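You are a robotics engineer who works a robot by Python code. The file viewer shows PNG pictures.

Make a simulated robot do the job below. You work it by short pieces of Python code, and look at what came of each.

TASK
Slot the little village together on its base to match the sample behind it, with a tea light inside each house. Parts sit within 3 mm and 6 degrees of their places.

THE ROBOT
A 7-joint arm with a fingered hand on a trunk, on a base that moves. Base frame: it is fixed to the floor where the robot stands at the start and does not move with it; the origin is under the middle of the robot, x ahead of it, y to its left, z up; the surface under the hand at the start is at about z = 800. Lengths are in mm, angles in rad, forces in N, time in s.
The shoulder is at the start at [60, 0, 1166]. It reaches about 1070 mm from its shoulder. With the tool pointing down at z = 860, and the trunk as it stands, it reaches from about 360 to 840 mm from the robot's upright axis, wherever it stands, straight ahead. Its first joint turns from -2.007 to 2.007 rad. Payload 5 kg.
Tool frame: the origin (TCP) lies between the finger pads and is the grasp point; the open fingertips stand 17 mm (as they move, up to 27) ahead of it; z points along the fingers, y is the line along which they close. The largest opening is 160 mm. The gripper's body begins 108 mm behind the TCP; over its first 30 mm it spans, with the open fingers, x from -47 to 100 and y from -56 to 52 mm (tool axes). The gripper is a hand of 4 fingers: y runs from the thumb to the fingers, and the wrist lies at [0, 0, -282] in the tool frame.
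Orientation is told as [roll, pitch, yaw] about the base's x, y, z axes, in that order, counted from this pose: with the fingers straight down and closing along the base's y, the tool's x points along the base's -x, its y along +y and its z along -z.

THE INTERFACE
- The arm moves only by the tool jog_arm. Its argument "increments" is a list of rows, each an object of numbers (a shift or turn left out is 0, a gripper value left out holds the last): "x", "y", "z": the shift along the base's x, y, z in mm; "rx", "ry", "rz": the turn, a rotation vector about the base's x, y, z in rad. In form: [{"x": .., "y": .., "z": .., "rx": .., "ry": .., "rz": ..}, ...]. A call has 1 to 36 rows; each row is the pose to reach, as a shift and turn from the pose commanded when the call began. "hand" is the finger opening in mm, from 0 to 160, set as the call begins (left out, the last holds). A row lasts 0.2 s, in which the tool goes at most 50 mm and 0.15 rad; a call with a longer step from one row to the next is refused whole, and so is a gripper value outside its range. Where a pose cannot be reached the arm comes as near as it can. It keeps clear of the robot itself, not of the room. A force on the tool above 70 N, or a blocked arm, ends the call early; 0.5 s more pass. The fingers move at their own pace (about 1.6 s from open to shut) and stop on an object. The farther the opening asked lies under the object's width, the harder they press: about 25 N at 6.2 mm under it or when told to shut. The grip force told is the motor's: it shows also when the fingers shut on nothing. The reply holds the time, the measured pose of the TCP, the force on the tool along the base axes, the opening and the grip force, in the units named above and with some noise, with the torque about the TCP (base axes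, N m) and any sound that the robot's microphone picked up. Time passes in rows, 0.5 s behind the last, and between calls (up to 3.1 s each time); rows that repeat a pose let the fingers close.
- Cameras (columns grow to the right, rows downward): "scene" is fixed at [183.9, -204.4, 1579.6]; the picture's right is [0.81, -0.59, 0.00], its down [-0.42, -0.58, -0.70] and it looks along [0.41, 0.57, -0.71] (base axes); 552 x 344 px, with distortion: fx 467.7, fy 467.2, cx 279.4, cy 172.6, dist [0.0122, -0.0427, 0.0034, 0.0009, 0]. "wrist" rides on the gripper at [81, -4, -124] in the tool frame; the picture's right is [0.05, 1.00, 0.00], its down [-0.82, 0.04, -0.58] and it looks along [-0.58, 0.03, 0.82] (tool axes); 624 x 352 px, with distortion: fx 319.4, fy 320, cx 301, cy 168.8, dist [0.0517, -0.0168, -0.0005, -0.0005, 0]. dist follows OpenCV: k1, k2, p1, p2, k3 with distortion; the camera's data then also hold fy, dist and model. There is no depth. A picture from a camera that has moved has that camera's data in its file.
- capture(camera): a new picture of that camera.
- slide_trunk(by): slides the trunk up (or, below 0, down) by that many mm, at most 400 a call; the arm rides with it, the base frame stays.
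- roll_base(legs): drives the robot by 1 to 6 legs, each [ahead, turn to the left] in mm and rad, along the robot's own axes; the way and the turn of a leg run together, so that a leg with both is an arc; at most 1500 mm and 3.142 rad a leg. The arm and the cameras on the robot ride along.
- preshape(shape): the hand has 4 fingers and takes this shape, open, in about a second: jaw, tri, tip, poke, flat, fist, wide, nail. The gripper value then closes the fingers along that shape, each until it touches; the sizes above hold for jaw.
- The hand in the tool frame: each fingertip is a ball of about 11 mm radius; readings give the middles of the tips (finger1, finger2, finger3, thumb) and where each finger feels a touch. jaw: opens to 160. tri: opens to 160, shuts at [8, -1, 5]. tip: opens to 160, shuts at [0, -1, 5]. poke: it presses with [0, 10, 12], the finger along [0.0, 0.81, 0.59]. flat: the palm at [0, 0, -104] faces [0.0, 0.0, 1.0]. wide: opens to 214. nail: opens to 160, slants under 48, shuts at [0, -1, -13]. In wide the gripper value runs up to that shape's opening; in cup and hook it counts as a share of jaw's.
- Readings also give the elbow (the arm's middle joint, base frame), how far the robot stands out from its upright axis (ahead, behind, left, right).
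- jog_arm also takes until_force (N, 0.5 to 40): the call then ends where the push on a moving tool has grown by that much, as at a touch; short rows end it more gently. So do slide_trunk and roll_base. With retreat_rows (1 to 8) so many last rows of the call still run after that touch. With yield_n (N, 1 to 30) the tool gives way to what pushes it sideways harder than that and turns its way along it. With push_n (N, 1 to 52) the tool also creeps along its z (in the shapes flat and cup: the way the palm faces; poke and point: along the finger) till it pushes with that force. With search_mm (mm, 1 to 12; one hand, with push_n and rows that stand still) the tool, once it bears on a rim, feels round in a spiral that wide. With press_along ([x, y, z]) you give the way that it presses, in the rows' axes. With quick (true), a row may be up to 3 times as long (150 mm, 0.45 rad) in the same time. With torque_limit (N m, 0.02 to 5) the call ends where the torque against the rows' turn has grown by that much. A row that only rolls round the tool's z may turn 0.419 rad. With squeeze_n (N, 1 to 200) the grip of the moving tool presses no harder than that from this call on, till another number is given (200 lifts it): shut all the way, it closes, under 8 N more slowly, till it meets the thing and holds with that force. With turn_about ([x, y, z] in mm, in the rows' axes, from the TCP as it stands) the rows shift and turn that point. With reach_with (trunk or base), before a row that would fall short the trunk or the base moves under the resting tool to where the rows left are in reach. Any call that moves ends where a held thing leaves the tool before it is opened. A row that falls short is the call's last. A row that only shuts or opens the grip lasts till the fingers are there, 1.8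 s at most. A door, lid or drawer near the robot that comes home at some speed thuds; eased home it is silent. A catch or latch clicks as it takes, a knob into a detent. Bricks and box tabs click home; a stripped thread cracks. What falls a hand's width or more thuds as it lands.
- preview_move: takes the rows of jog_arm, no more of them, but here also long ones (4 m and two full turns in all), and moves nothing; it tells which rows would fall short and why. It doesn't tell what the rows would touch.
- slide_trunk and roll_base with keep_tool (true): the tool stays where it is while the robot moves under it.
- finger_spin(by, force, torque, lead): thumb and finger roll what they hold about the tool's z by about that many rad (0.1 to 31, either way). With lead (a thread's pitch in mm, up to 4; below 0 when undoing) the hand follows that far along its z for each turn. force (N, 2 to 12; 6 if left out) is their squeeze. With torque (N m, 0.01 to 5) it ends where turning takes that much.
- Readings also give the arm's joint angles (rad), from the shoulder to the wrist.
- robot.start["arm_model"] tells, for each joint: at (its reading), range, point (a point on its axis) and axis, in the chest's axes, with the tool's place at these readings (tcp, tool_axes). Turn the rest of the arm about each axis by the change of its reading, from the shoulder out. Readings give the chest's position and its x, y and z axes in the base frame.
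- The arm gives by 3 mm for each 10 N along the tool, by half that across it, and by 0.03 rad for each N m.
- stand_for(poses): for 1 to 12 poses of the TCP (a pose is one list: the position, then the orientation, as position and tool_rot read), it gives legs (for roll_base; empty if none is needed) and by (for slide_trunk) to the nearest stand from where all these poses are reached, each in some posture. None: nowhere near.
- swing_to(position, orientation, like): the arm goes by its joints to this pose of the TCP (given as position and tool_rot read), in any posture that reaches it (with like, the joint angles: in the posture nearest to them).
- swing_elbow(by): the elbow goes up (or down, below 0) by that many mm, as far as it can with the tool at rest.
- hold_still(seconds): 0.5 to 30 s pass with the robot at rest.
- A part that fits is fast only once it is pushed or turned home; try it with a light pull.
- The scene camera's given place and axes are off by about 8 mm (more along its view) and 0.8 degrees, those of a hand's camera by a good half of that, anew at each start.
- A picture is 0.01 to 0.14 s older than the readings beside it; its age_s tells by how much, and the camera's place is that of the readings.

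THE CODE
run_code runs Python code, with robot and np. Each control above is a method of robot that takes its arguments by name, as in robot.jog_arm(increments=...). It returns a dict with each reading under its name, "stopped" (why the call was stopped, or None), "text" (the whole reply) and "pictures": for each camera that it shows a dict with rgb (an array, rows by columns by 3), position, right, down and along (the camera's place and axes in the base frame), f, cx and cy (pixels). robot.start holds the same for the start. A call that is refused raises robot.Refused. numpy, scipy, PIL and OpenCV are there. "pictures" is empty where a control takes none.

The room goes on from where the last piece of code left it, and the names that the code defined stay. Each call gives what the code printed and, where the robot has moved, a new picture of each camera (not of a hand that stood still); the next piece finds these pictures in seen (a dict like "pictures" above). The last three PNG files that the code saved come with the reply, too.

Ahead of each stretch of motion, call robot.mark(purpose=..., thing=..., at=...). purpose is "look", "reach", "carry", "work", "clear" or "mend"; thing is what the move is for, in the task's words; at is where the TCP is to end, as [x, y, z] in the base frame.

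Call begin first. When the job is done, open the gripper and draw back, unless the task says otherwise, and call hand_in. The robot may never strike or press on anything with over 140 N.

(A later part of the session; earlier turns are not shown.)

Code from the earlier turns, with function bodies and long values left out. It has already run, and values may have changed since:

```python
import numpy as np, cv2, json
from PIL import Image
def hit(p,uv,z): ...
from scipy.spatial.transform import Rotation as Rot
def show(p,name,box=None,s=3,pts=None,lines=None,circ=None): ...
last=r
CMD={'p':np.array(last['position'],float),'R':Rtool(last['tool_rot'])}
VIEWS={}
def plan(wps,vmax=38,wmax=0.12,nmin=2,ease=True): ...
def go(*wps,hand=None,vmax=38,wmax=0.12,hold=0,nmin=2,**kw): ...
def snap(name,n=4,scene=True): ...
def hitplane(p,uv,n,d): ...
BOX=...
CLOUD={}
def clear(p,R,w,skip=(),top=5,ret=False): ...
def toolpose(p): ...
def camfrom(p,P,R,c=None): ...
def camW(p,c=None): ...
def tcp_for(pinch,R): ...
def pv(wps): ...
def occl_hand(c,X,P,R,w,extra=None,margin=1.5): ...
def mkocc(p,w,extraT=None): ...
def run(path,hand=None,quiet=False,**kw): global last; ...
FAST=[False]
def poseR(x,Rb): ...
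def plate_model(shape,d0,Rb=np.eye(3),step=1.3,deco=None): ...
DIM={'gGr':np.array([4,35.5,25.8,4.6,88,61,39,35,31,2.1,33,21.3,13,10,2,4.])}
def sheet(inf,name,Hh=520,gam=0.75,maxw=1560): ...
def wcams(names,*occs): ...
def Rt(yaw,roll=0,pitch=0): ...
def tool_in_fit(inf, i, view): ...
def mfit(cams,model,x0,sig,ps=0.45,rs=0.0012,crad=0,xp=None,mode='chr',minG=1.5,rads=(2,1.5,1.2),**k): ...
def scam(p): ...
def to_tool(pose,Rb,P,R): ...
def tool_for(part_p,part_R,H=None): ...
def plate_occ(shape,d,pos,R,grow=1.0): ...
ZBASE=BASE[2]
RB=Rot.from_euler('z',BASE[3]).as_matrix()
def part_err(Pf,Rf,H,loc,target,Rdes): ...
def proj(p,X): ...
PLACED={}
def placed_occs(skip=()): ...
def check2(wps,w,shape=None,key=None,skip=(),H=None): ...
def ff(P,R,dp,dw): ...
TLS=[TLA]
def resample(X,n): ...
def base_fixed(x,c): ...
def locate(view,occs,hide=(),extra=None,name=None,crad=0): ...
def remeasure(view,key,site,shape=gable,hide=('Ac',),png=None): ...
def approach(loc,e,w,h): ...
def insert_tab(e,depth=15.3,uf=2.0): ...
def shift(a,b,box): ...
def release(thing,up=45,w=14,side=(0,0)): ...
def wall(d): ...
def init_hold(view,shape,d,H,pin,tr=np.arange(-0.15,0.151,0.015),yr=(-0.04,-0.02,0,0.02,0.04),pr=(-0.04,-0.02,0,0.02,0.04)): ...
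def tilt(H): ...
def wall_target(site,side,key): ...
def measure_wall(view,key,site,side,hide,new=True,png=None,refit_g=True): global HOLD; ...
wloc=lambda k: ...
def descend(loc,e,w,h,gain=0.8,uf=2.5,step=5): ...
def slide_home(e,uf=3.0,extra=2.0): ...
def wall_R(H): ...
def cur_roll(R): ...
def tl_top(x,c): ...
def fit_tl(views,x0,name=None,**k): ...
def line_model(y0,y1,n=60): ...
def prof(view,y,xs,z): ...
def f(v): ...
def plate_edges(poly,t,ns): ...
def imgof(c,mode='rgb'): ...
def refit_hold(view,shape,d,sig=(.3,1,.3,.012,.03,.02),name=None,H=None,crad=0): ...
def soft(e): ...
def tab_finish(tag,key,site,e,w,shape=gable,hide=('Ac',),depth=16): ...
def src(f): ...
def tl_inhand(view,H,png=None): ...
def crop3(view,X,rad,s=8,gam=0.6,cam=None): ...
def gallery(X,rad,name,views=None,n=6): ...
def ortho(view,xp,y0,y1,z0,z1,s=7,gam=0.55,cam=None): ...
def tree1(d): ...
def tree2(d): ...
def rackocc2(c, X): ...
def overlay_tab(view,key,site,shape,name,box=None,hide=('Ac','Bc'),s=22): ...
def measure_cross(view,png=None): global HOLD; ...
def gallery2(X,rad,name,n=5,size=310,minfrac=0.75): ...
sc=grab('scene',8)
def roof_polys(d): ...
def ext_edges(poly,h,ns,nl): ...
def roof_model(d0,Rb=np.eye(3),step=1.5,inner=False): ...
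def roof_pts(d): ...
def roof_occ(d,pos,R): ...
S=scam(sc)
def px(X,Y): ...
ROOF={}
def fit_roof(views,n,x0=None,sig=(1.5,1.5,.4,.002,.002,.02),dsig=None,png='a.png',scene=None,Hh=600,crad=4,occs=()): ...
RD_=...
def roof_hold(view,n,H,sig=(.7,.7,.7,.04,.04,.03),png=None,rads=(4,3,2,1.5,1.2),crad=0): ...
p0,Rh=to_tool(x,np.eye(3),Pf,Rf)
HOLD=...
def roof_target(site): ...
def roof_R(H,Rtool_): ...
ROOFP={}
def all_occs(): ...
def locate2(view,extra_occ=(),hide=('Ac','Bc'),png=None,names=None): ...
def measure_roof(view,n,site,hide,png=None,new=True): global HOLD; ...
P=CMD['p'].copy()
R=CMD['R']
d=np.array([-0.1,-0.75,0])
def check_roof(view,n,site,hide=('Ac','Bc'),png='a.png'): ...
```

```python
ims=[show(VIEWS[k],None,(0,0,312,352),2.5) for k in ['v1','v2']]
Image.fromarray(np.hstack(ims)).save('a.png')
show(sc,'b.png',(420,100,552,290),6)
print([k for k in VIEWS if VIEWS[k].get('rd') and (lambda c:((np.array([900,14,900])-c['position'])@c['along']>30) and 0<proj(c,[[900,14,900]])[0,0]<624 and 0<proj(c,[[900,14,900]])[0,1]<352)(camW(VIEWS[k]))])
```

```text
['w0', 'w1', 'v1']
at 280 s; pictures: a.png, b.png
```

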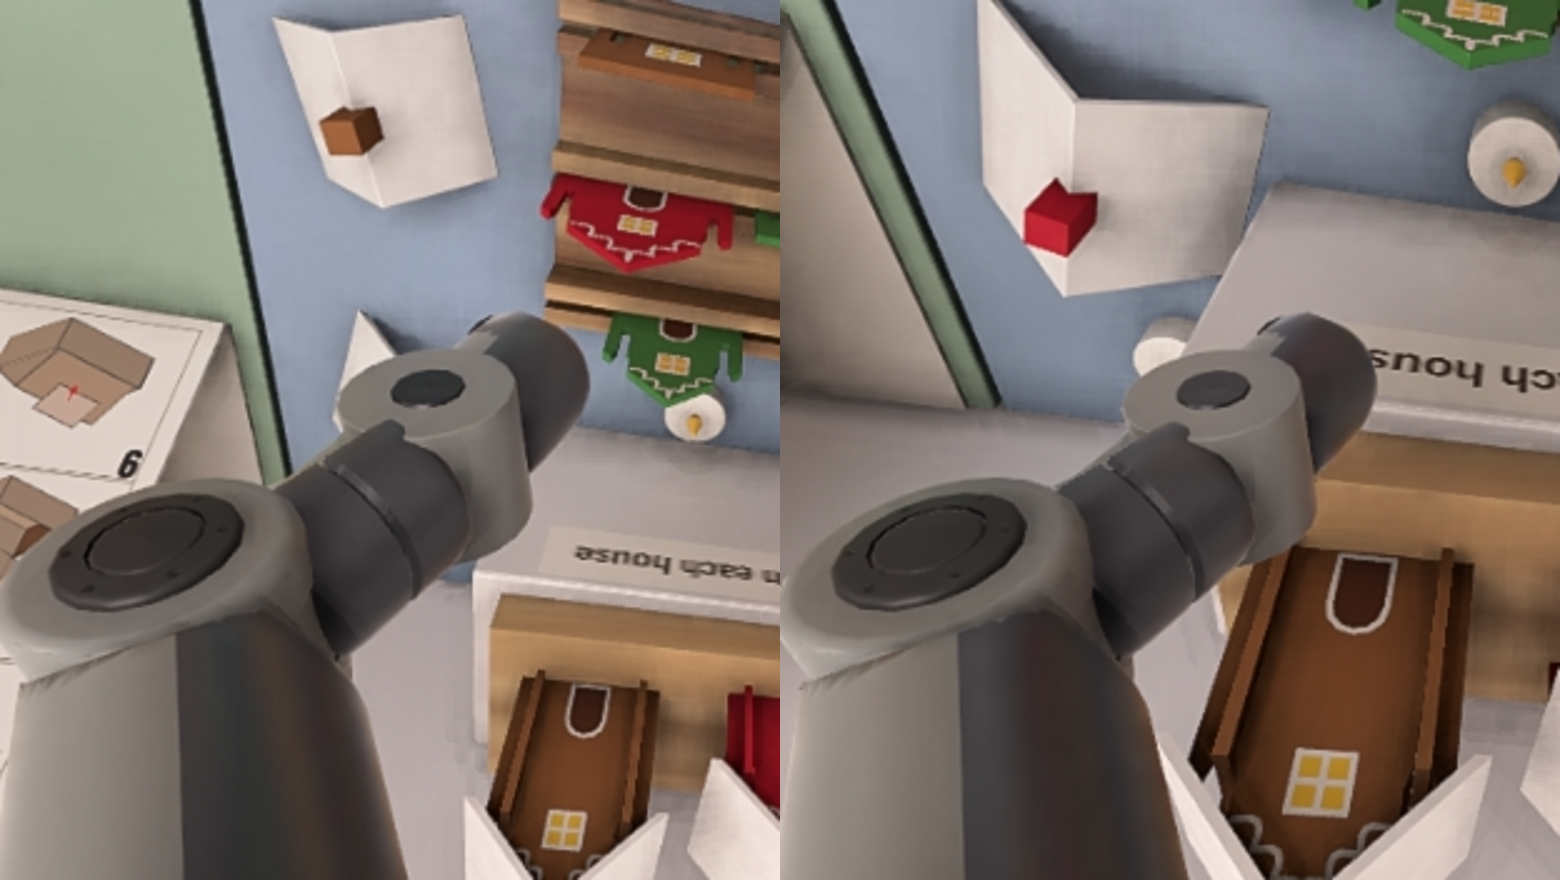

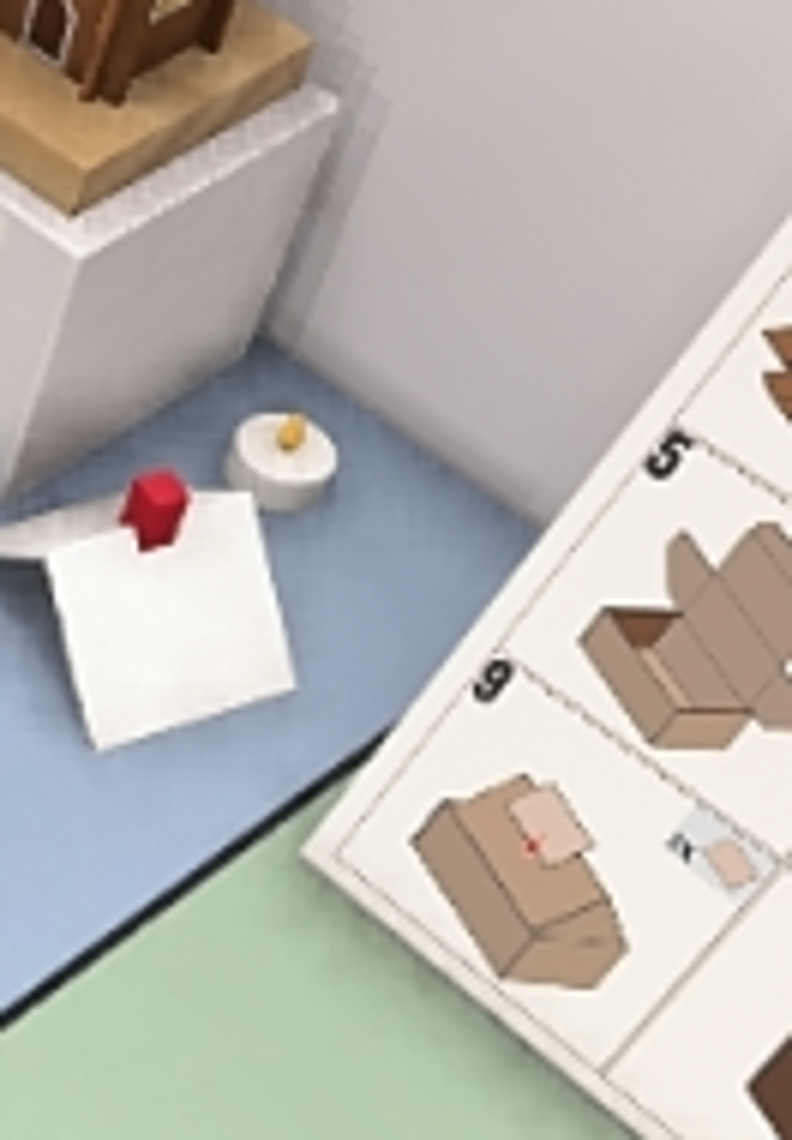

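```python
c2=camW(VIEWS['v2']); c1=camW(VIEWS['v1']); f_=lambda X,Y,ox=0:((X-ox+.5)/2.5-.5,(Y+.5)/2.5-.5)
print('side foot v2',hit(c2,[f_(784,28,780),f_(880,228,780),f_(965,405,780)],800)); print('v1',hit(c1,[f_(230,325),f_(262,478)],800))
print('back wall foot',hit(c2,[f_(1010,408,780),f_(1120,424,780)],800))
g_=lambda X,Y:(420+(X+.5)/6-.5,100+(Y+.5)/6-.5)
print('scene: wall foot',hit(S,[g_(275,343),g_(540,525)],800),'ped foot',hit(S,[g_(10,495),g_(243,357)],800))
for y in (8,14): print(y,hitplane(S,[g_(302,852),g_(545,525),g_(790,215)],[0,1,0],y),hitplane(c1,[f_(224,325),f_(158,478)],[0,1,0],y))
print('tl3',hit(S,[g_(284,447)],816.8))
cs=[dict(S,occ=roof_occ(RD_['Rd'],ROOF['Rd'][:3],poseR(ROOF['Rd'],np.eye(3))))]+wcams(['v2'],lambda c,X:X[:,1]>122)
x,sd,inf=mfit(cs[:1],tl_top,np.r_[930.5,128,816.8,17.9,16.5,0,0],[3,3,.2,0,0,0,0],crad=4,mode='rgb',minG=2,rads=(3,2,1.5)); print(x); sheet(inf,'a.png',400)
```

```text
side foot v2 [[812.44   7.34 800.  ]
 [893.68   8.35 800.  ]
 [997.33   9.85 800.  ]]
v1 [[808.33  11.39 800.  ]
 [920.55  10.92 800.  ]]
back wall foot [[995.79  31.94 800.  ]
 [998.56  85.7  800.  ]]
scene: wall foot [[996.36 176.63 800.  ]
 [998.63  57.32 800.  ]] ped foot [[851.04 181.21 800.  ]
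 [979.92 178.8  800.  ]]
8 [[ 792.73    8.    819.8 ]
 [ 851.84    8.    940.49]
 [ 913.12    8.   1034.28]] [[809.18   8.   799.65]
 [855.04   8.   878.62]]
14 [[ 809.54   14.    799.  ]
 [ 870.28   14.    923.02]
 [ 933.25   14.   1019.39]] [[802.57  14.   809.49]
 [847.31  14.   886.53]]
tl3 [[937.07 130.44 816.8 ]]
[935.1  129.03 816.82  17.9   16.5    0.     0.  ]
at 280 s; pictures: a.png
```

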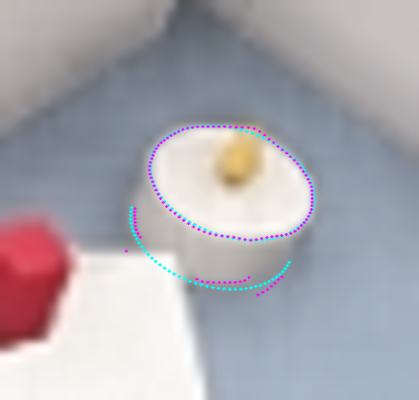

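```python
zz=np.arange(800,1150,3.); face=np.array([[min(997,803+(z-800)/1.8),y,z] for z in zz for y in np.arange(13,-200,-4.)])
side=np.array([[x_,13,z] for z in zz for x_ in np.arange(803+(z-800)/1.8,997,3.)]); CLOUD['placard']=np.vstack([face,side])
BOX['ped'][0][1]=178.5; BOX['smp'][0][1]=196; BOX['wallB'][0][0]=996.5
TL3=np.array([934,129,816.8]); CLOUD['tl3']=CLOUD['tlA']-CLOUD['tlA'].mean(0)*[1,1,0]+[TL3[0],TL3[1],-20]
x=ROOF['Rd']; CLOUD['roofRd']=roof_pts(RD_['Rd'])@poseR(x,np.eye(3)).T+x[:3]
R=Rt(-270+np.degrees(x[5]),1); PIN=x[:3]+[0,0,18.8]
print(clear(tcp_for(PIN,R),R,26,top=5))
wps=[((560,440,1005),Rt(-200,3)),((740,200,975),Rt(-262,2)),(tcp_for(PIN+[-10,2,52],R),R),(tcp_for(PIN+[0,0,28],R),R)]
m=check2(wps,26); pv(wps+[(tcp_for(PIN,R),R)])
if m>5:
    robot.mark(purpose='reach',thing='roof with the red chimney',at=tcp_for(PIN,R).tolist())
    r=go(*wps,hand=26)
    p=snap('r2h',6,True)
    x,Pf,Rf=fit_roof(['r2h','v2','v6'],'Rd',dsig=[.3,.5,0,.1,.1,.3,0,0],Hh=500); print(CMD['p']-Pf,1e3*Rot.from_matrix(Rf@CMD['R'].T).as_rotvec())
```

```text
[(-0.1, 'roofRd', 'tipT'), (34.1, 'gGrB', 'idleC'), (34.8, 'smp', 'body'), (37.9, 'smpbase', 'body'), (38.6, 'rail3', 'idleC')]
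clear: [('wallL', (14.9, 'thumb', [492, 534, 987])), ('roofRd', (18.8, 'tipF', [837, 119, 900])), ('roofA', (23.2, 'tipT', [496, 529, 988])), ('smp', (29.2, 'body', [806, 134, 944])), ('ped', (34.3, 'tipT', [789, 149, 955]))]
every row is in reach
fingertips at the last pose, as now bent (base frame): [[708.0, 125.0, 889.0], [815.0, 125.0, 866.0], [726.0, 182.0, 889.0], [860.0, 112.0, 868.0]]
t 284.4 pos [835.7, 118.9, 900.3] F [-0.8, 0.2, -0.3] T [-0.02, 0.01, 0.0] w 27.0 g 0.0 | err [-1.2  0.3  0.4] [ 3.  1. -5.] q [-0.33  1.24 -0.95  1.    0.48  1.54  2.51]
Rd [837.15 118.68 847.68  -0.    -0.    -0.27  40.73  47.62   3.     6.72   6.85  21.59   0.     1.  ] yaw -15.65 [0.34 0.32 0.32] 1384 0.15 [[-0.1, -0.2, -0.2], [-0.0, 0.4, -0.0], [0.1, -0.2, -0.3]]
[0.75 0.13 0.59] [ 1.71  0.08 -5.34]
at 284 s; pictures: scene, wrist, a.png
```

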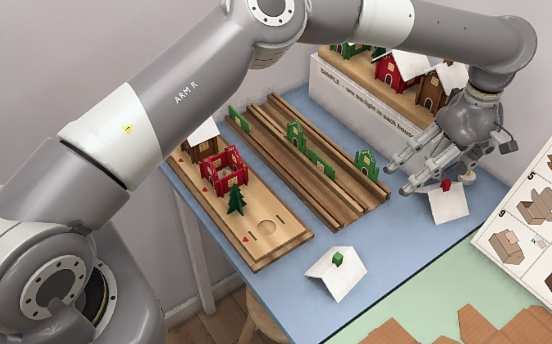

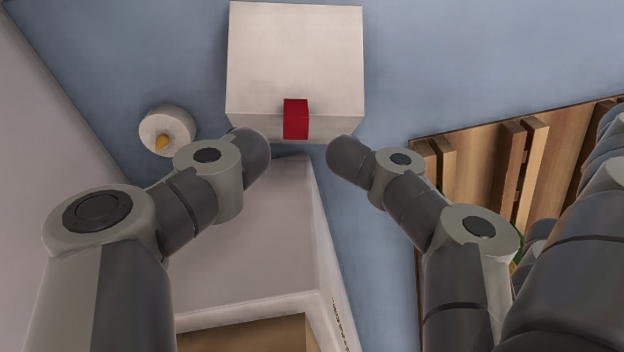

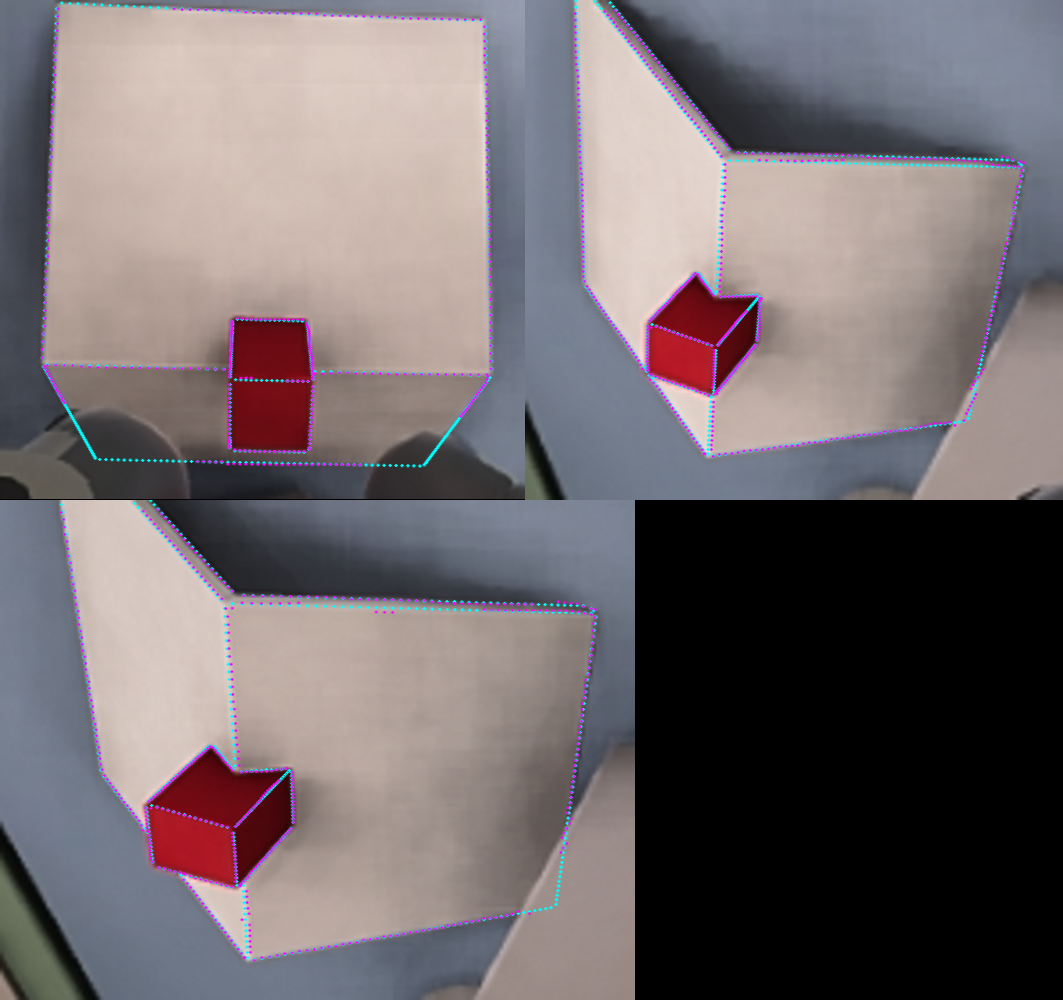

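```python
RD_['Rd'][:2]=[40.85,47.7]; ROOF['Rd'][:6]=x[:6]; ROOF['Rd'][6:]=RD_['Rd']
PIN=x[:3]+[0,0,18.7]; R=Rot.from_euler('z',0.005).as_matrix()@CMD['R']; off=CMD['p']-Pf
PG=tcp_for(PIN,R)+off+[0.3,0,0]; print(PG)
r=run([(PG+[0,0,h],R) for h in (22,16,11,7,4,2,0.8,0)],until_force=1.8); print(r['touch'])
snap('r2a',6,False); x,Pf,Rf=fit_roof(['r2a'],'Rd',x0=ROOF['Rd'],sig=(.5,.5,.2,.002,.002,.004),png=None)
p0,Rh=to_tool(x,np.eye(3),Pf,Rf); HOLD={'p':p0,'R':Rh}; print('chimney top centre in tool',p0+Rh@[0,0,21.4])
```

```text
[838.29 118.79 871.97]
t 286.3 pos [837.1, 119.9, 871.1] F [0.8, 0.0, -0.4] T [-0.01, 0.01, 0.01] w 27.0 g 0.0 | err [-1.2  1.1 -0.9] [  2.  -2. -11.] q [-0.32  1.28 -0.93  0.99  0.51  1.5   2.52]
Traceback (most recent call last):
  File "code157", line 5, in <module>
    r=run([(PG+[0,0,h],R) for h in (22,16,11,7,4,2,0.8,0)],until_force=1.8); print(r['touch'])
                                                                                   ~^^^^^^^^^
KeyError: 'touch'
at 286 s; pictures: scene, wrist
```

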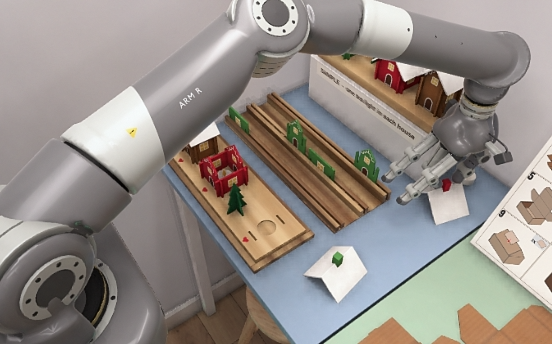

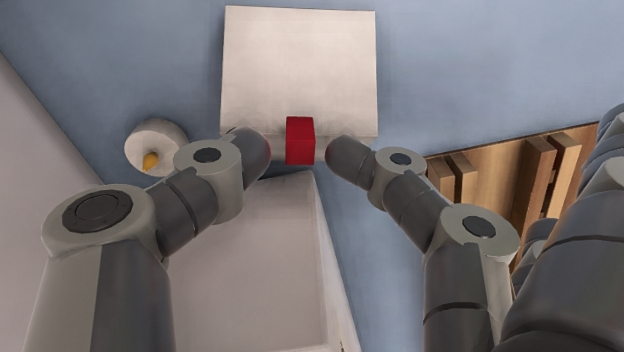

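```python
snap('r2a',6,False); x,Pf,Rf=fit_roof(['r2a'],'Rd',x0=ROOF['Rd'],sig=(.5,.5,.2,.002,.002,.004),png=None)
p0,Rh=to_tool(x,np.eye(3),Pf,Rf); HOLD={'p':p0,'R':Rh}; print('chimney top centre in tool',p0+Rh@[0,0,21.4],'ridge',p0+Rh@[0,0,4.24])
```

```text
Rd [837.01 118.92 847.46   0.     0.    -0.27  40.85  47.7    3.     6.9    6.85  21.4    0.     1.  ] yaw -15.69 [0.35 0.35 0.18] 312 0.16 [[-0.1, 0.2, -1.1]]
chimney top centre in tool [1.29 0.64 3.74] ridge [ 1.33  0.38 20.89]
at 286 s; pictures: none, as the robot has not moved
```

```python
P=CMD['p'].copy(); R=CMD['R']; d=R@np.array([0.9,0.3,0])
r=run([(P+d+[0,0,-1.0],R),(P+d+[0,0,-1.8],R)],until_force=2.0)
r=go((CMD['p'],None),hand=0,squeeze_n=12,nmin=2); print(r['fingertips'])
snap('r2b',4,False); HOLD['p']=HOLD['p']-[1,0.3,1.8]; HOLD=roof_hold('r2b','Rd',HOLD); print('chimney top centre in tool',HOLD['p']+HOLD['R']@[0,0,21.4])
if 9<r['width']<14:
    CLOUD.pop('roofRd'); robot.mark(purpose='carry',thing='roof with the red chimney',at=[489,427,933])
    P=CMD['p'].copy(); wps=[(P+[-4,-3,14],None),(P+[-40,-4,45],None),(P+[-75,0,75],None)]
    check2(wps,11,roof_pts(RD_['Rd'])[::2],skip=())
    r=go(*wps,vmax=16)
    snap('r2c',6,True); HOLD=roof_hold('r2c','Rd',HOLD,png='a.png'); print('chimney top centre in tool',HOLD['p']+HOLD['R']@[0,0,21.4])
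```

```text
t 286.9 pos [835.8, 119.5, 869.9] F [-0.1, -0.3, -0.2] T [-0.04, -0.02, -0.01] w 27.0 g 0.0 | err [-2.   1.5 -0.3] [  4.  -3. -11.] q [-0.32  1.28 -0.93  1.    0.52  1.49  2.52]
t 288.8 pos [835.9, 119.7, 869.4] F [0.1, -0.1, -0.7] T [-0.03, -0.01, -0.03] w 10.7 g 12.3 | err [-1.9  1.7 -0.8] [  4.  -3. -11.] q [-0.32  1.28 -0.93  1.    0.52  1.49  2.52]
   > mean force: [0.06, 0.05, 0.08]
   > touch: [-, [-0.6, 7.9, 5.7], -, [0.8, -6.8, 5.3]]
[[29.9, 104.8, 0.2], [0.4, 16.4, 6.5], [-29.9, 105.1, -1.3], [-0.3, -16.2, 3.4]]
roof in hand dp [-0.44  0.29 -0.62] drot [-5. -1. -0.] sd [0.08 0.04 0.13] 272 0.14
chimney top centre in tool [-0.25  0.64  1.32]
clear: [('part:table', (2.8, [837, 117, 874])), ('part:ped', (10.6, [837, 117, 874])), ('part:rail3', (26.5, [797, 114, 916])), ('part:tl3', (32.1, [837, 117, 874])), ('rail3', (34.6, 'idleS', [837, 117, 874]))]
t 291.0 pos [762.6, 117.3, 945.8] F [0.3, -0.2, -0.5] T [-0.04, 0.0, 0.0] w 10.7 g 12.5 | err [-0.2 -0.7  0.6] [ 2. -5. -8.] q [-0.5   1.04 -1.01  1.39  0.48  1.44  2.41]
   > touch: [-, [0.2, 8.1, 4.4], -, [0.1, -7.5, 5.4]]
roof in hand dp [-0.02  0.01  0.11] drot [-2. -0. -0.] sd [0.08 0.04 0.13] 271 0.13
chimney top centre in tool [-0.31  0.66  1.43]
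at 291 s; pictures: scene, wrist, a.png
```

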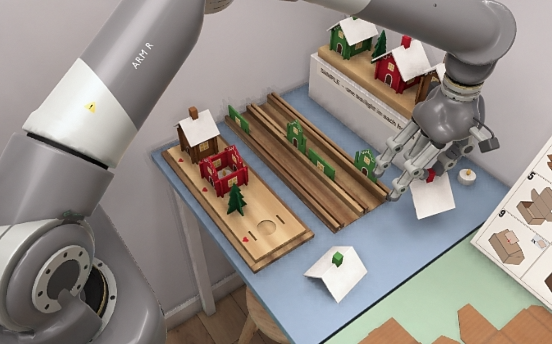

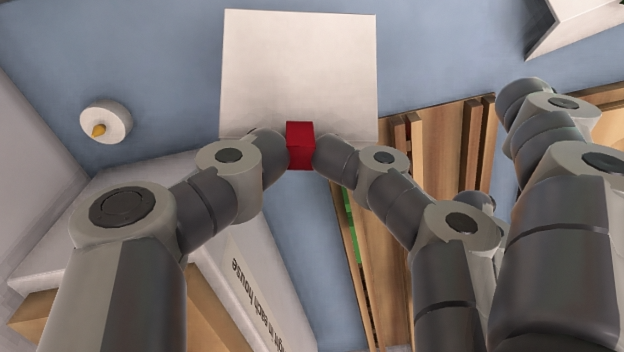

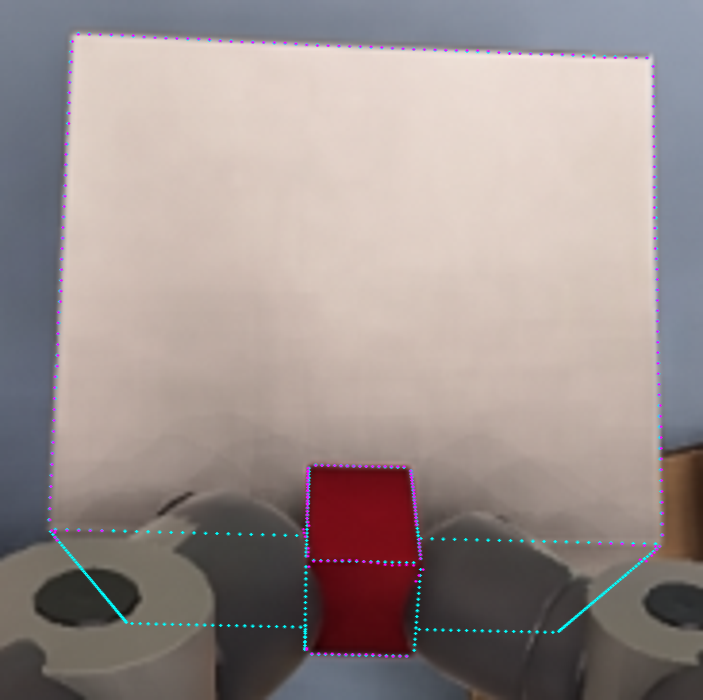

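```python
tgt=roof_target('B'); print(tgt)
P,R=tool_for(tgt+[0,0,10],roof_R(HOLD,Rt(-270))); P,R=ff(P,R,(0.8,-0.5,0.7),(3,-1,-6)); print(P,cur_roll(R))
wps=[((640,205,978),Rt(-280,1)),((520,385,996),R),(P+[2,-3,38],R),(P+[0,0,15],R),(P,R)]
m=check2(wps,11,roof_pts(RD_['Rd'])[::2]); pv(wps)
if m>4:
    r=go(*wps,vmax=30)
    e,w=measure_roof('r2d','Rd','B',('Ac','Bc'),'a.png')
```

```text
[489.2  426.65 909.09]
[490.68 425.82 942.61] 0.993988684694227
clear: [('part:B1', (6.3, [491, 426, 943])), ('part:B2', (7.7, [491, 426, 943])), ('part:Bw+', (12.3, [491, 426, 943])), ('part:Bw-', (13.0, [491, 426, 943])), ('B2', (15.7, 'tipT', [491, 426, 943]))]
every row is in reach
fingertips at the last pose, as now bent (base frame): [[396.0, 397.0, 939.0], [474.0, 426.0, 937.0], [396.0, 457.0, 940.0], [506.0, 426.0, 938.0]]
t 294.9 pos [490.3, 425.8, 942.9] F [-0.4, 0.9, -0.2] T [-0.03, 0.02, -0.02] w 10.5 g 12.0 | err [-0.4 -0.   0.3] [ 8.  5. -7.] q [-1.53  0.75 -1.16  2.1   0.61  1.11  2.69]
   > touch: [-, [-0.1, 7.8, 4.6], -, [-0.3, -6.9, 5.3]]
roof in hand dp [-0.08 -0.06 -0.14] drot [-1. -1. -0.] sd [0.08 0.04 0.13] 268 0.15
village fit 50 0.1 [ 0.14 -0.32 -0.04]
error of the mating point [-0.03  0.74 10.98] rot mrad [ 3.7  4.6 -1.9] | cmd-tool [ 0.76 -1.05 -0.14]
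at 295 s; pictures: scene, wrist, a.png
```

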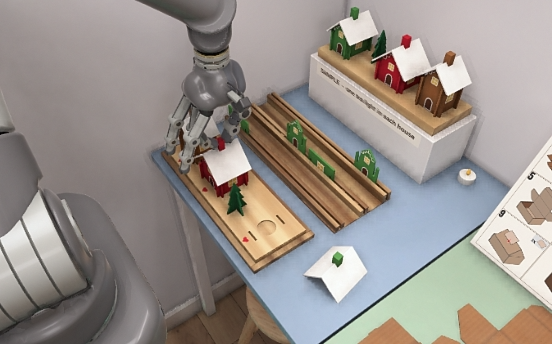

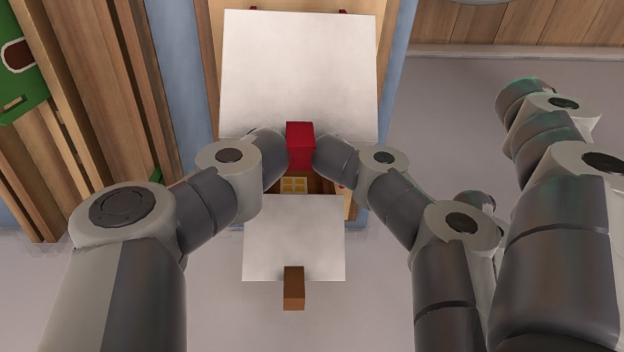

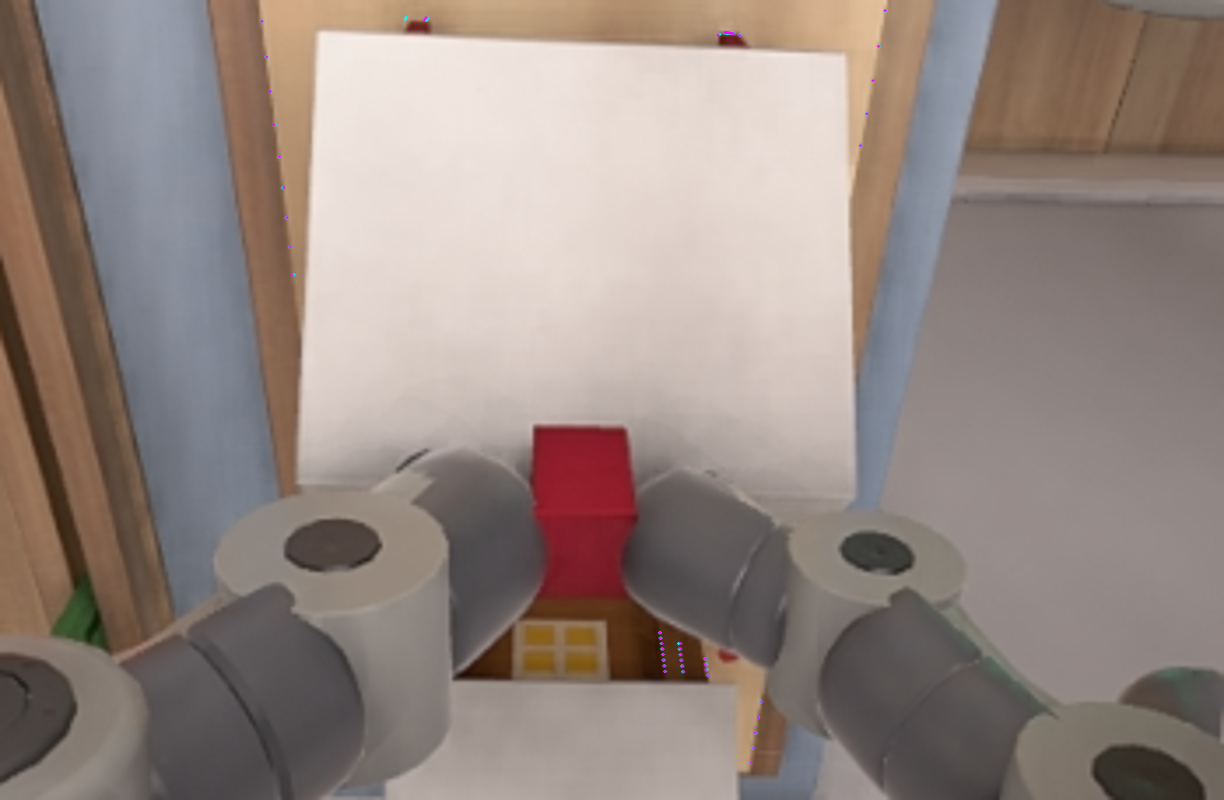

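```python
P=CMD['p'].copy(); R=CMD['R']; d=np.array([0,-0.5,0])
r=run([(P+d*min(1,z/4)+[0,0,-z],R) for z in (2.5,5,7.5,9,10.2,11.2,12.2,13.2)],until_force=2.2); print('down',P[2]-CMD['p'][2])
e,w=measure_roof('r2f','Rd','B',('Ac','Bc'))
```

```text
t 296.7 pos [489.5, 425.7, 932.8] F [0.1, -0.5, 0.5] T [-0.02, -0.05, 0.01] w 10.5 g 12.5 | err [-1.2  0.4  0. ] [ 8.  3. -7.] q [-1.52  0.77 -1.14  2.1   0.64  1.09  2.68]
   > touch: [-, [-0.5, 7.0, 5.0], -, [0.3, -8.4, 5.9]]
   > stopped in row 6: the force on the tool changed by as much as was asked; the commanded pose now lies on the row's line, as far along as the tool got
down 9.811022785141745
roof in hand dp [ 0.21  0.07 -0.03] drot [-9.  1. -0.] sd [0.08 0.04 0.13] 269 0.15
village fit 67 0.1 [-0.22  0.17 -0.63]
error of the mating point [-0.2  -0.05  1.48] rot mrad [-5.8  2.6 -1.3] | cmd-tool [ 0.91 -0.98 -0.42]
at 297 s; pictures: scene, wrist
```

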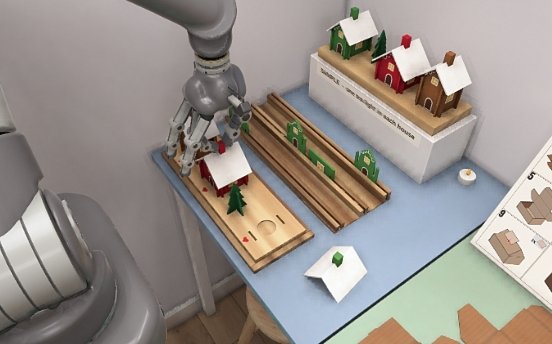

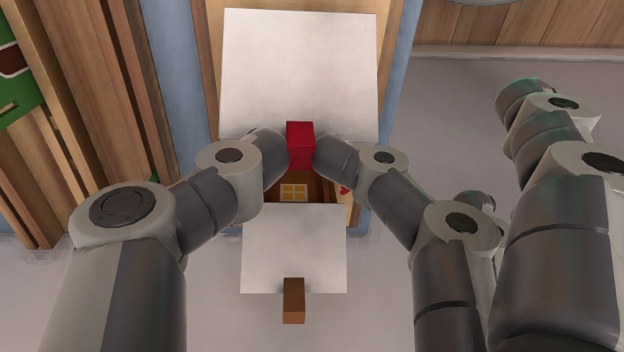

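```python
r=release('roof with the red chimney',42,26)
snap('r2g',6,True); check_roof('r2g','Rd','B')
x,inf=fit_tl(['r2h','r2a','r2c'],TL3,name='b.png'); TL3=x[:3].copy()
c=camW(VIEWS['r2a']); show(c,'c.png',(0,0,340,260),4,lines=[proj(c,[[996.5,y,800] for y in (60,100,140,178)]),proj(c,[[x_,178.5,800] for x_ in (840.5,900,983)]),proj(c,[[840.5,178.5,z] for z in (800,850,900)])])
```

```text
t 299.2 pos [489.9, 426.7, 975.7] F [0.0, -0.4, 0.5] T [-0.01, 0.01, 0.01] w 25.6 g 0.0 | err [-0.8  1.4  0.9] [ 5.  3. -4.] q [-1.58  0.7  -1.23  2.08  0.52  1.17  2.72]
village fit 70 0.12 [0.23 0.11 0.14]
roof off its place [1.26 1.21 1.11] deg [ 0.26 -0.07 -0.09] 184 0.18
tl [936.17 129.45 817.    17.88  15.98] [0.57 0.45 0.73] 332 0.09
at 299 s; pictures: scene, wrist, a.png, b.png, c.png
```

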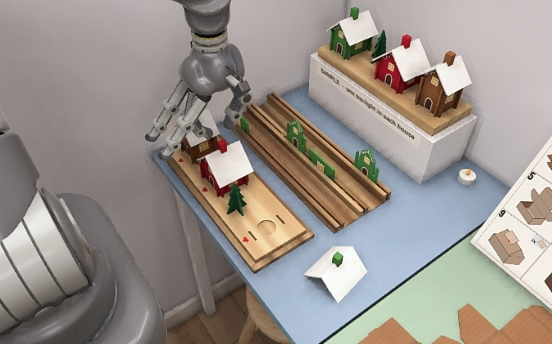

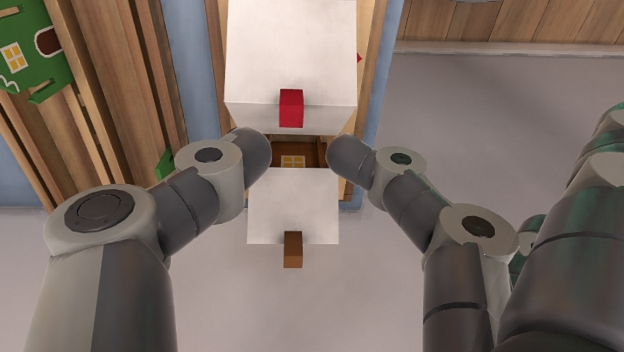

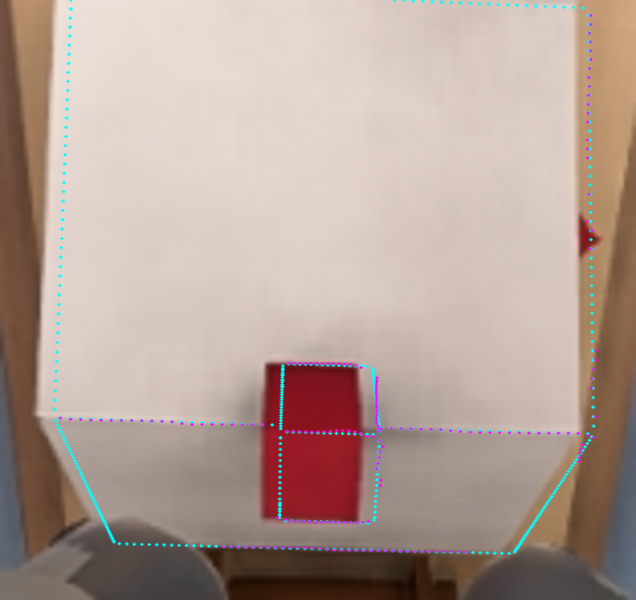

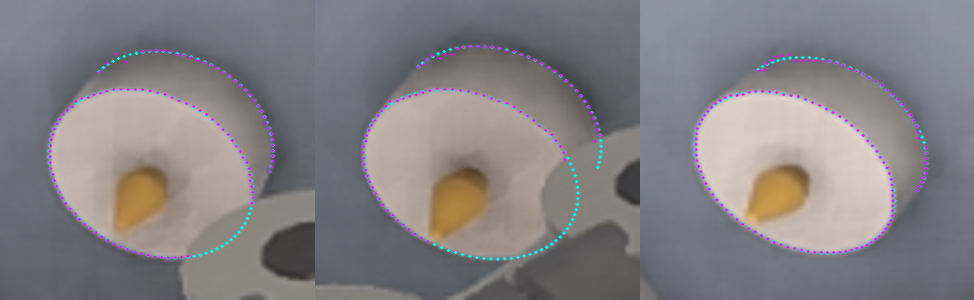

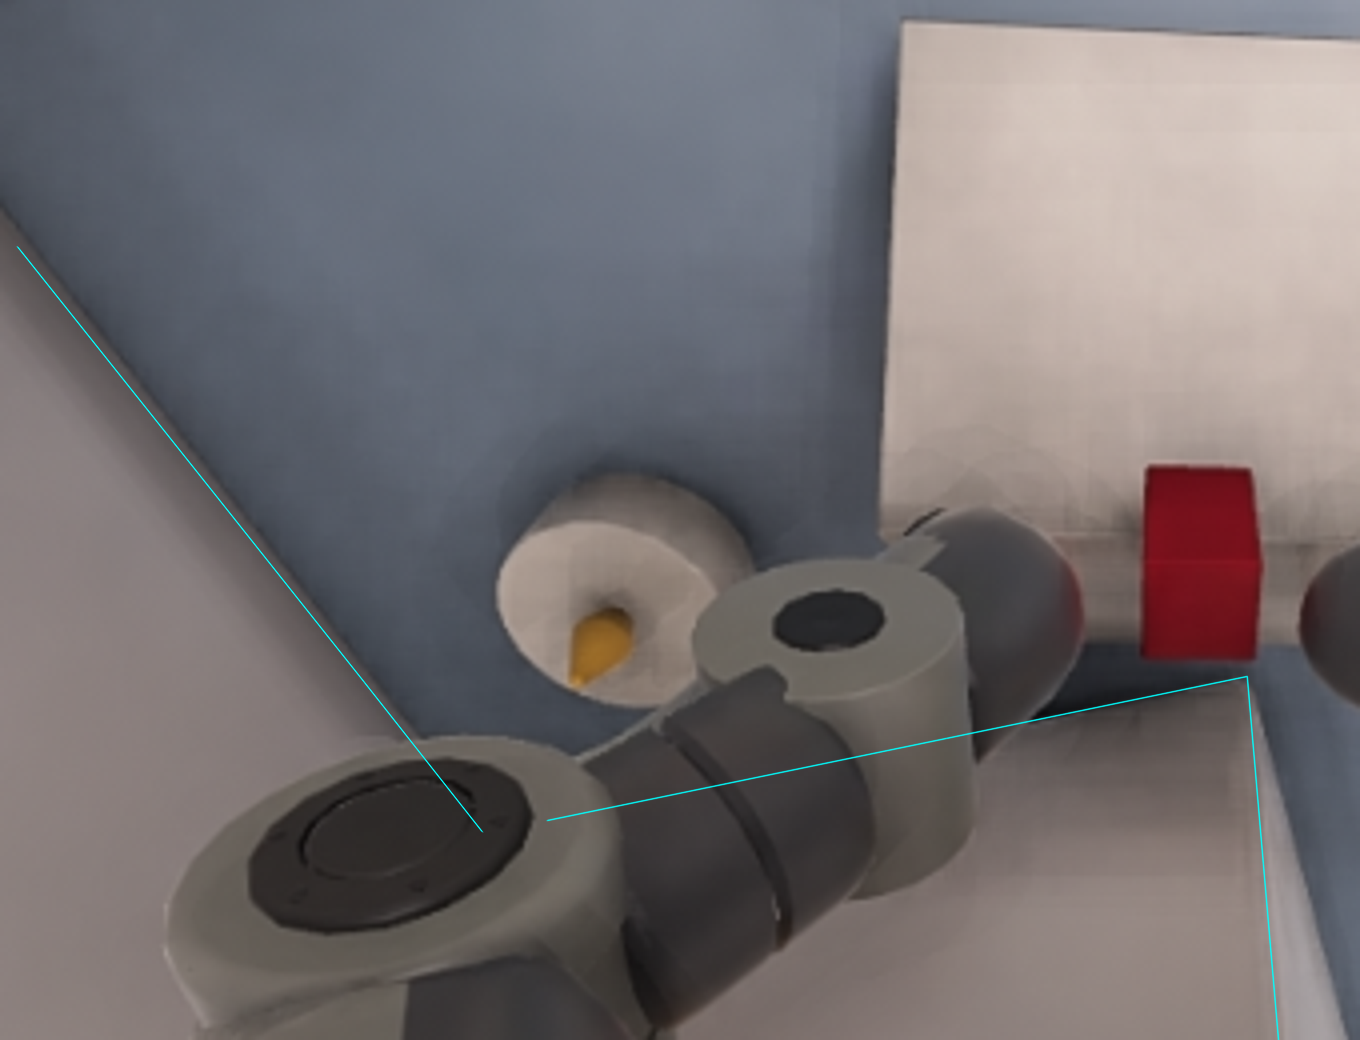

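```python
def check_roof(view,n,site,hide=('Ac','Bc'),png='a.png',d0=(0,0,0)):
    tgt=roof_target(site); ROOFP[n]=(tgt+d0,RB); CLOUD['roof'+site]=roof_pts(RD_[n])@RB.T+tgt+d0
    Pf,Rf=locate2(view,hide=hide); c=camfrom(VIEWS[view],Pf,Rf); w_=VIEWS[view]['rd']['width']; c['occ']=lambda c,X:occl_hand(c,X,Pf,Rf,w_); c['ps']=0.1; c['rs']=2e-4
    x,sd,inf=mfit([c],roof_model(RD_[n],RB),np.r_[tgt+d0,0,0,0,RD_[n]],np.r_[2,2,2,.05,.05,.05,np.zeros(8)],mode='rgb',minG=2,rads=(3,2,1.5,1.2),crad=6)
    print('roof off its place',np.round(x[:3]-tgt,2),'deg',np.round(np.degrees(x[3:6]),2),inf['n'],round(inf['mad'],2))
    if png: sheet(inf,png,600,gam=1)
    return x,Pf,Rf
x,Pf,Rf=check_roof('r2g','Rd','B',d0=np.array([4,0,0.5]))
c=camfrom(VIEWS['r2g'],Pf,Rf); c['occ']=lambda c,X:occl_hand(c,X,Pf,Rf,26); tg=roof_target('A')
xa,sd,inf=mfit([c],roof_model(RD_['Br'],RB),np.r_[tg,0,0,0,RD_['Br']],np.r_[2,2,2,.05,.05,.05,np.zeros(8)],mode='rgb',minG=2,rads=(3,2,1.5,1.2),ps=0.1,rs=2e-4); print('brown',xa[:3]-tg,np.degrees(xa[3:6]))
```

```text
village fit 87 0.14 [0.19 0.48 0.16]
roof off its place [3.7  0.13 2.23] deg [ 0.18  0.08 -0.07] 359 0.14
brown [-0.04 -2.36  2.65] [ 0.08 -0.57 -0.01]
at 299 s; pictures: a.png
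```

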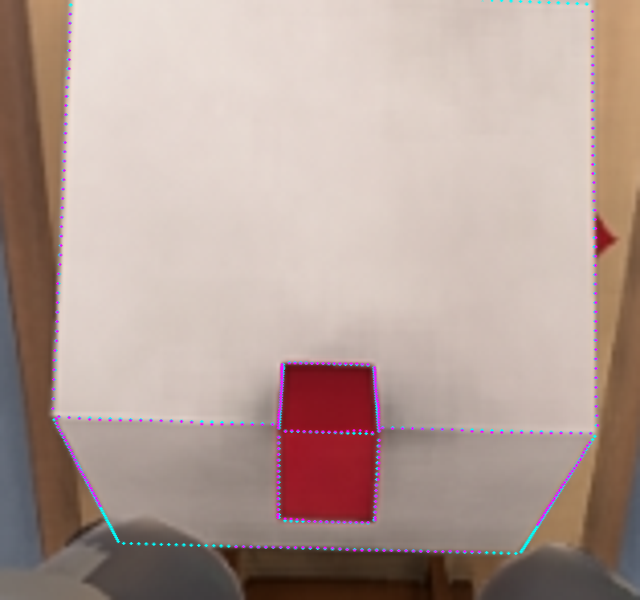

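```python
print(last['fingertips'])
off=CMD['p']-Pf; print(off)
th=np.array(last['fingertips'][3]); R=CMD['R']; padx=(Rf@(th+[0,11,0]))[0]     # pad ahead of TCP along x
face=x[0]+6.85; x_touch=face-padx; print(padx,face,x_touch)
robot.mark(purpose='mend',thing='roof with the red chimney',at=[x_touch-3.7,426.6,935])
P1=np.array([x_touch+2.5+off[0],426.65+off[1],935.0])
r=run(plan([(P1+[0,0,16],R),(P1,R)],vmax=14),until_force=2.0)
snap('r2m',6,False)
def roof_now(view,n,site,x0):
    ROOFP[n]=(x0[:3],RB); Pf,Rf=locate2(view); c=camfrom(VIEWS[view],Pf,Rf); w_=VIEWS[view]['rd']['width']; c['occ']=lambda c,X:occl_hand(c,X,Pf,Rf,w_); c['ps']=0.1; c['rs']=2e-4
    x,sd,inf=mfit([c],roof_model(RD_[n],RB),np.r_[x0[:3],0,0,0,RD_[n]],np.r_[2,1,1,.02,.02,.02,np.zeros(8)],mode='rgb',minG=2,rads=(3,2,1.5,1.2),crad=6)
    p0,Rh=to_tool(x,RB,Pf,Rf); print('roof off',np.round(x[:3]-roof_target(site),2),np.round(np.degrees(x[3:6]),2),round(inf['mad'],2),'| chimney top in tool',np.round(p0+Rh@[0,0,21.4],2),'ridge',np.round(p0+Rh@[20,0,4.24],2)); sheet(inf,'a.png',600,gam=1)
    return x,p0,Rh
x,p0,Rh=roof_now('r2m','Rd','B',x); print(last['fingertips'])
```

```text
[[30.2, 124.6, -15.3], [0.4, 23.8, 5.8], [-30.4, 122.9, -13.5], [-0.4, -24.6, 3.8]]
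[ 1.04 -1.36 -0.5 ]
13.520716541963695 499.74895379299994 486.22823725103626
t 301.2 pos [488.0, 427.2, 935.7] F [0.1, 1.4, 0.0] T [0.03, 0.0, 0.02] w 25.6 g 0.1 | err [-1.8  1.9  0.7] [ 6.  3. -9.] q [-1.52  0.76 -1.15  2.1   0.64  1.09  2.68]
village fit 151 0.12 [-0.29  0.34 -0.01]
roof off [ 3.63 -0.2   2.43] [-0.25  0.06 -0.2 ] 0.15 | chimney top in tool [ 0.09 -4.22  2.51] ridge [  0.24 -24.55  19.27]
[[30.2, 124.6, -15.3], [0.4, 23.8, 5.8], [-30.3, 121.2, -12.1], [-0.4, -24.6, 3.8]]
at 301 s; pictures: scene, wrist, a.png
```

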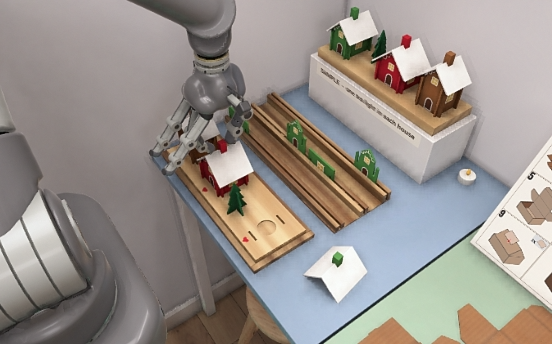

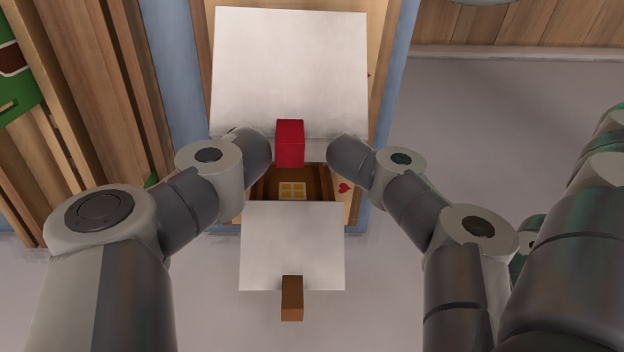

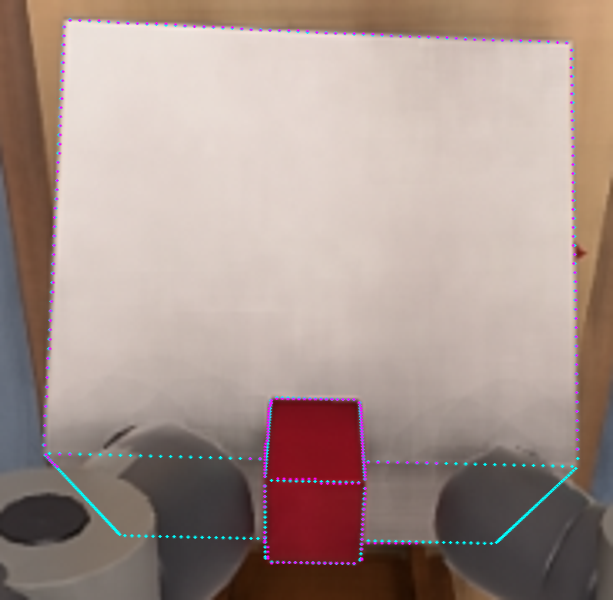

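```python
def scene_roof(view,n,x0,png=None,sig=(2,0.01,2)):
    p=VIEWS[view]; c=scam(p['scene']); P,R=toolpose(p); w_=p['rd']['width']; c['occ']=lambda c,X:occl_hand(c,X,P,R,w_,margin=3); c['ps']=0.01; c['rs']=1e-5
    x,sd,inf=mfit([c],roof_model(RD_[n],RB),np.r_[x0,0,0,0,RD_[n]],np.r_[sig,.01,.01,.01,np.zeros(8)],mode='rgb',minG=2,rads=(2,1.5,1.2))
    if png: sheet(inf,png,500,gam=1)
    return x,sd,inf
tg=roof_target('B')
for v,dx in [('r2f',0),('r2g',3.7),('r2m',3.7)]:
    x_,sd,inf=scene_roof(v,'Rd',tg+[dx,0,1],'a.png' if v=='r2g' else None); print(v,np.round(x_[:3]-tg,2),np.round(sd[:3],2),np.round(np.degrees(x_[3:6]),2),inf['n'],round(inf['mad'],2))
tg=roof_target('A')
for v in ('r1f','r1g','r2c'):
    x_,sd,inf=scene_roof(v,'Br',tg+[0,0,1]); print(v,np.round(x_[:3]-tg,2),np.round(sd[:3],2),inf['n'],round(inf['mad'],2))
Image.fromarray(np.hstack([show(VIEWS[v]['scene'],None,(190,130,262,205),7) for v in ('r2f','r2g','r2m')])).save('b.png')
```

```text
r2f [-0.54 -0.    1.72] [0.2  0.01 0.28] [ 0.04 -0.18 -0.49] 413 0.19
r2g [ 3.53 -0.    1.8 ] [0.16 0.01 0.21] [ 0.01 -0.03 -0.71] 569 0.19
Traceback (most recent call last):
  File "code165", line 9, in <module>
    x_,sd,inf=scene_roof(v,'Rd',tg+[dx,0,1],'a.png' if v=='r2g' else None); print(v,np.round(x_[:3]-tg,2),np.round(sd[:3],2),np.round(np.degrees(x_[3:6]),2),inf['n'],round(inf['mad'],2))
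              ~~~~~~~~~~^^^^^^^^^^^^^^^^^^^^^^^^^^^^^^^^^^^^^^^^^^^^^^^^^^
  File "code165", line 3, in scene_roof
    p=VIEWS[view]; c=scam(p['scene']); P,R=toolpose(p); w_=p['rd']['width']; c['occ']=lambda c,X:occl_hand(c,X,P,R,w_,margin=3); c['ps']=0.01; c['rs']=1e-5
                          ~^^^^^^^^^
KeyError: 'scene'
at 301 s; pictures: a.png
```

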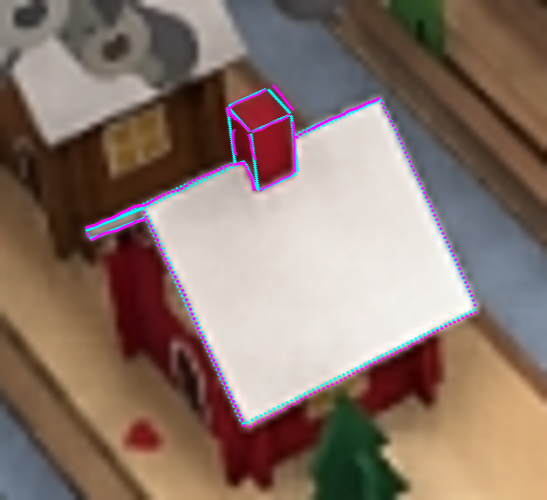

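```python
tg=roof_target('A')
for v in ('r1f','r1g','r2c'):
    x_,sd,inf=scene_roof(v,'Br',tg+[0,0,1]); print(v,np.round(x_[:3]-tg,2),np.round(sd[:3],2),inf['n'],round(inf['mad'],2))
gap=(-4.22-6.85)-(-24.6+11); print('gap',gap)
P=CMD['p'].copy(); R=CMD['R']; tot=gap+3.2
r=run([(P+[-s_,0,0.5],R) for s_ in (1.2,gap,gap+1,gap+2,tot-0.4,tot)],until_force=2.5)
snap('r2n',6,True); x,p0,Rh=roof_now('r2n','Rd','B',x-np.r_[3.2,np.zeros(13)])
x_,sd,inf=scene_roof('r2n','Rd',roof_target('B')+[0.4,0,1.7]); print('scene',np.round(x_[:3]-roof_target('B'),2))
```

```text
r1f [-0.66 -0.    0.02] [0.27 0.01 0.31] 263 0.23
r1g [-0.45 -0.   -0.23] [0.2  0.01 0.23] 355 0.17
r2c [-0.57 -0.    0.28] [0.16 0.01 0.19] 498 0.21
gap 2.530000000000001
t 302.6 pos [483.1, 426.2, 936.3] F [0.5, -0.8, 0.0] T [0.01, -0.01, 0.0] w 25.6 g 0.0 | err [-0.9  0.9  0.8] [ 6.  1. -9.] q [-1.54  0.76 -1.15  2.12  0.64  1.09  2.69]
village fit 147 0.11 [-0.16  0.2  -0.1 ]
roof off [-0.56 -0.04  2.1 ] [-0.32  0.01 -0.17] 0.13 | chimney top in tool [-0.51 -5.77  3.06] ridge [ -0.35 -26.09  19.84]
scene [-0.6  -0.    1.63]
at 303 s; pictures: scene, wrist, a.png
```

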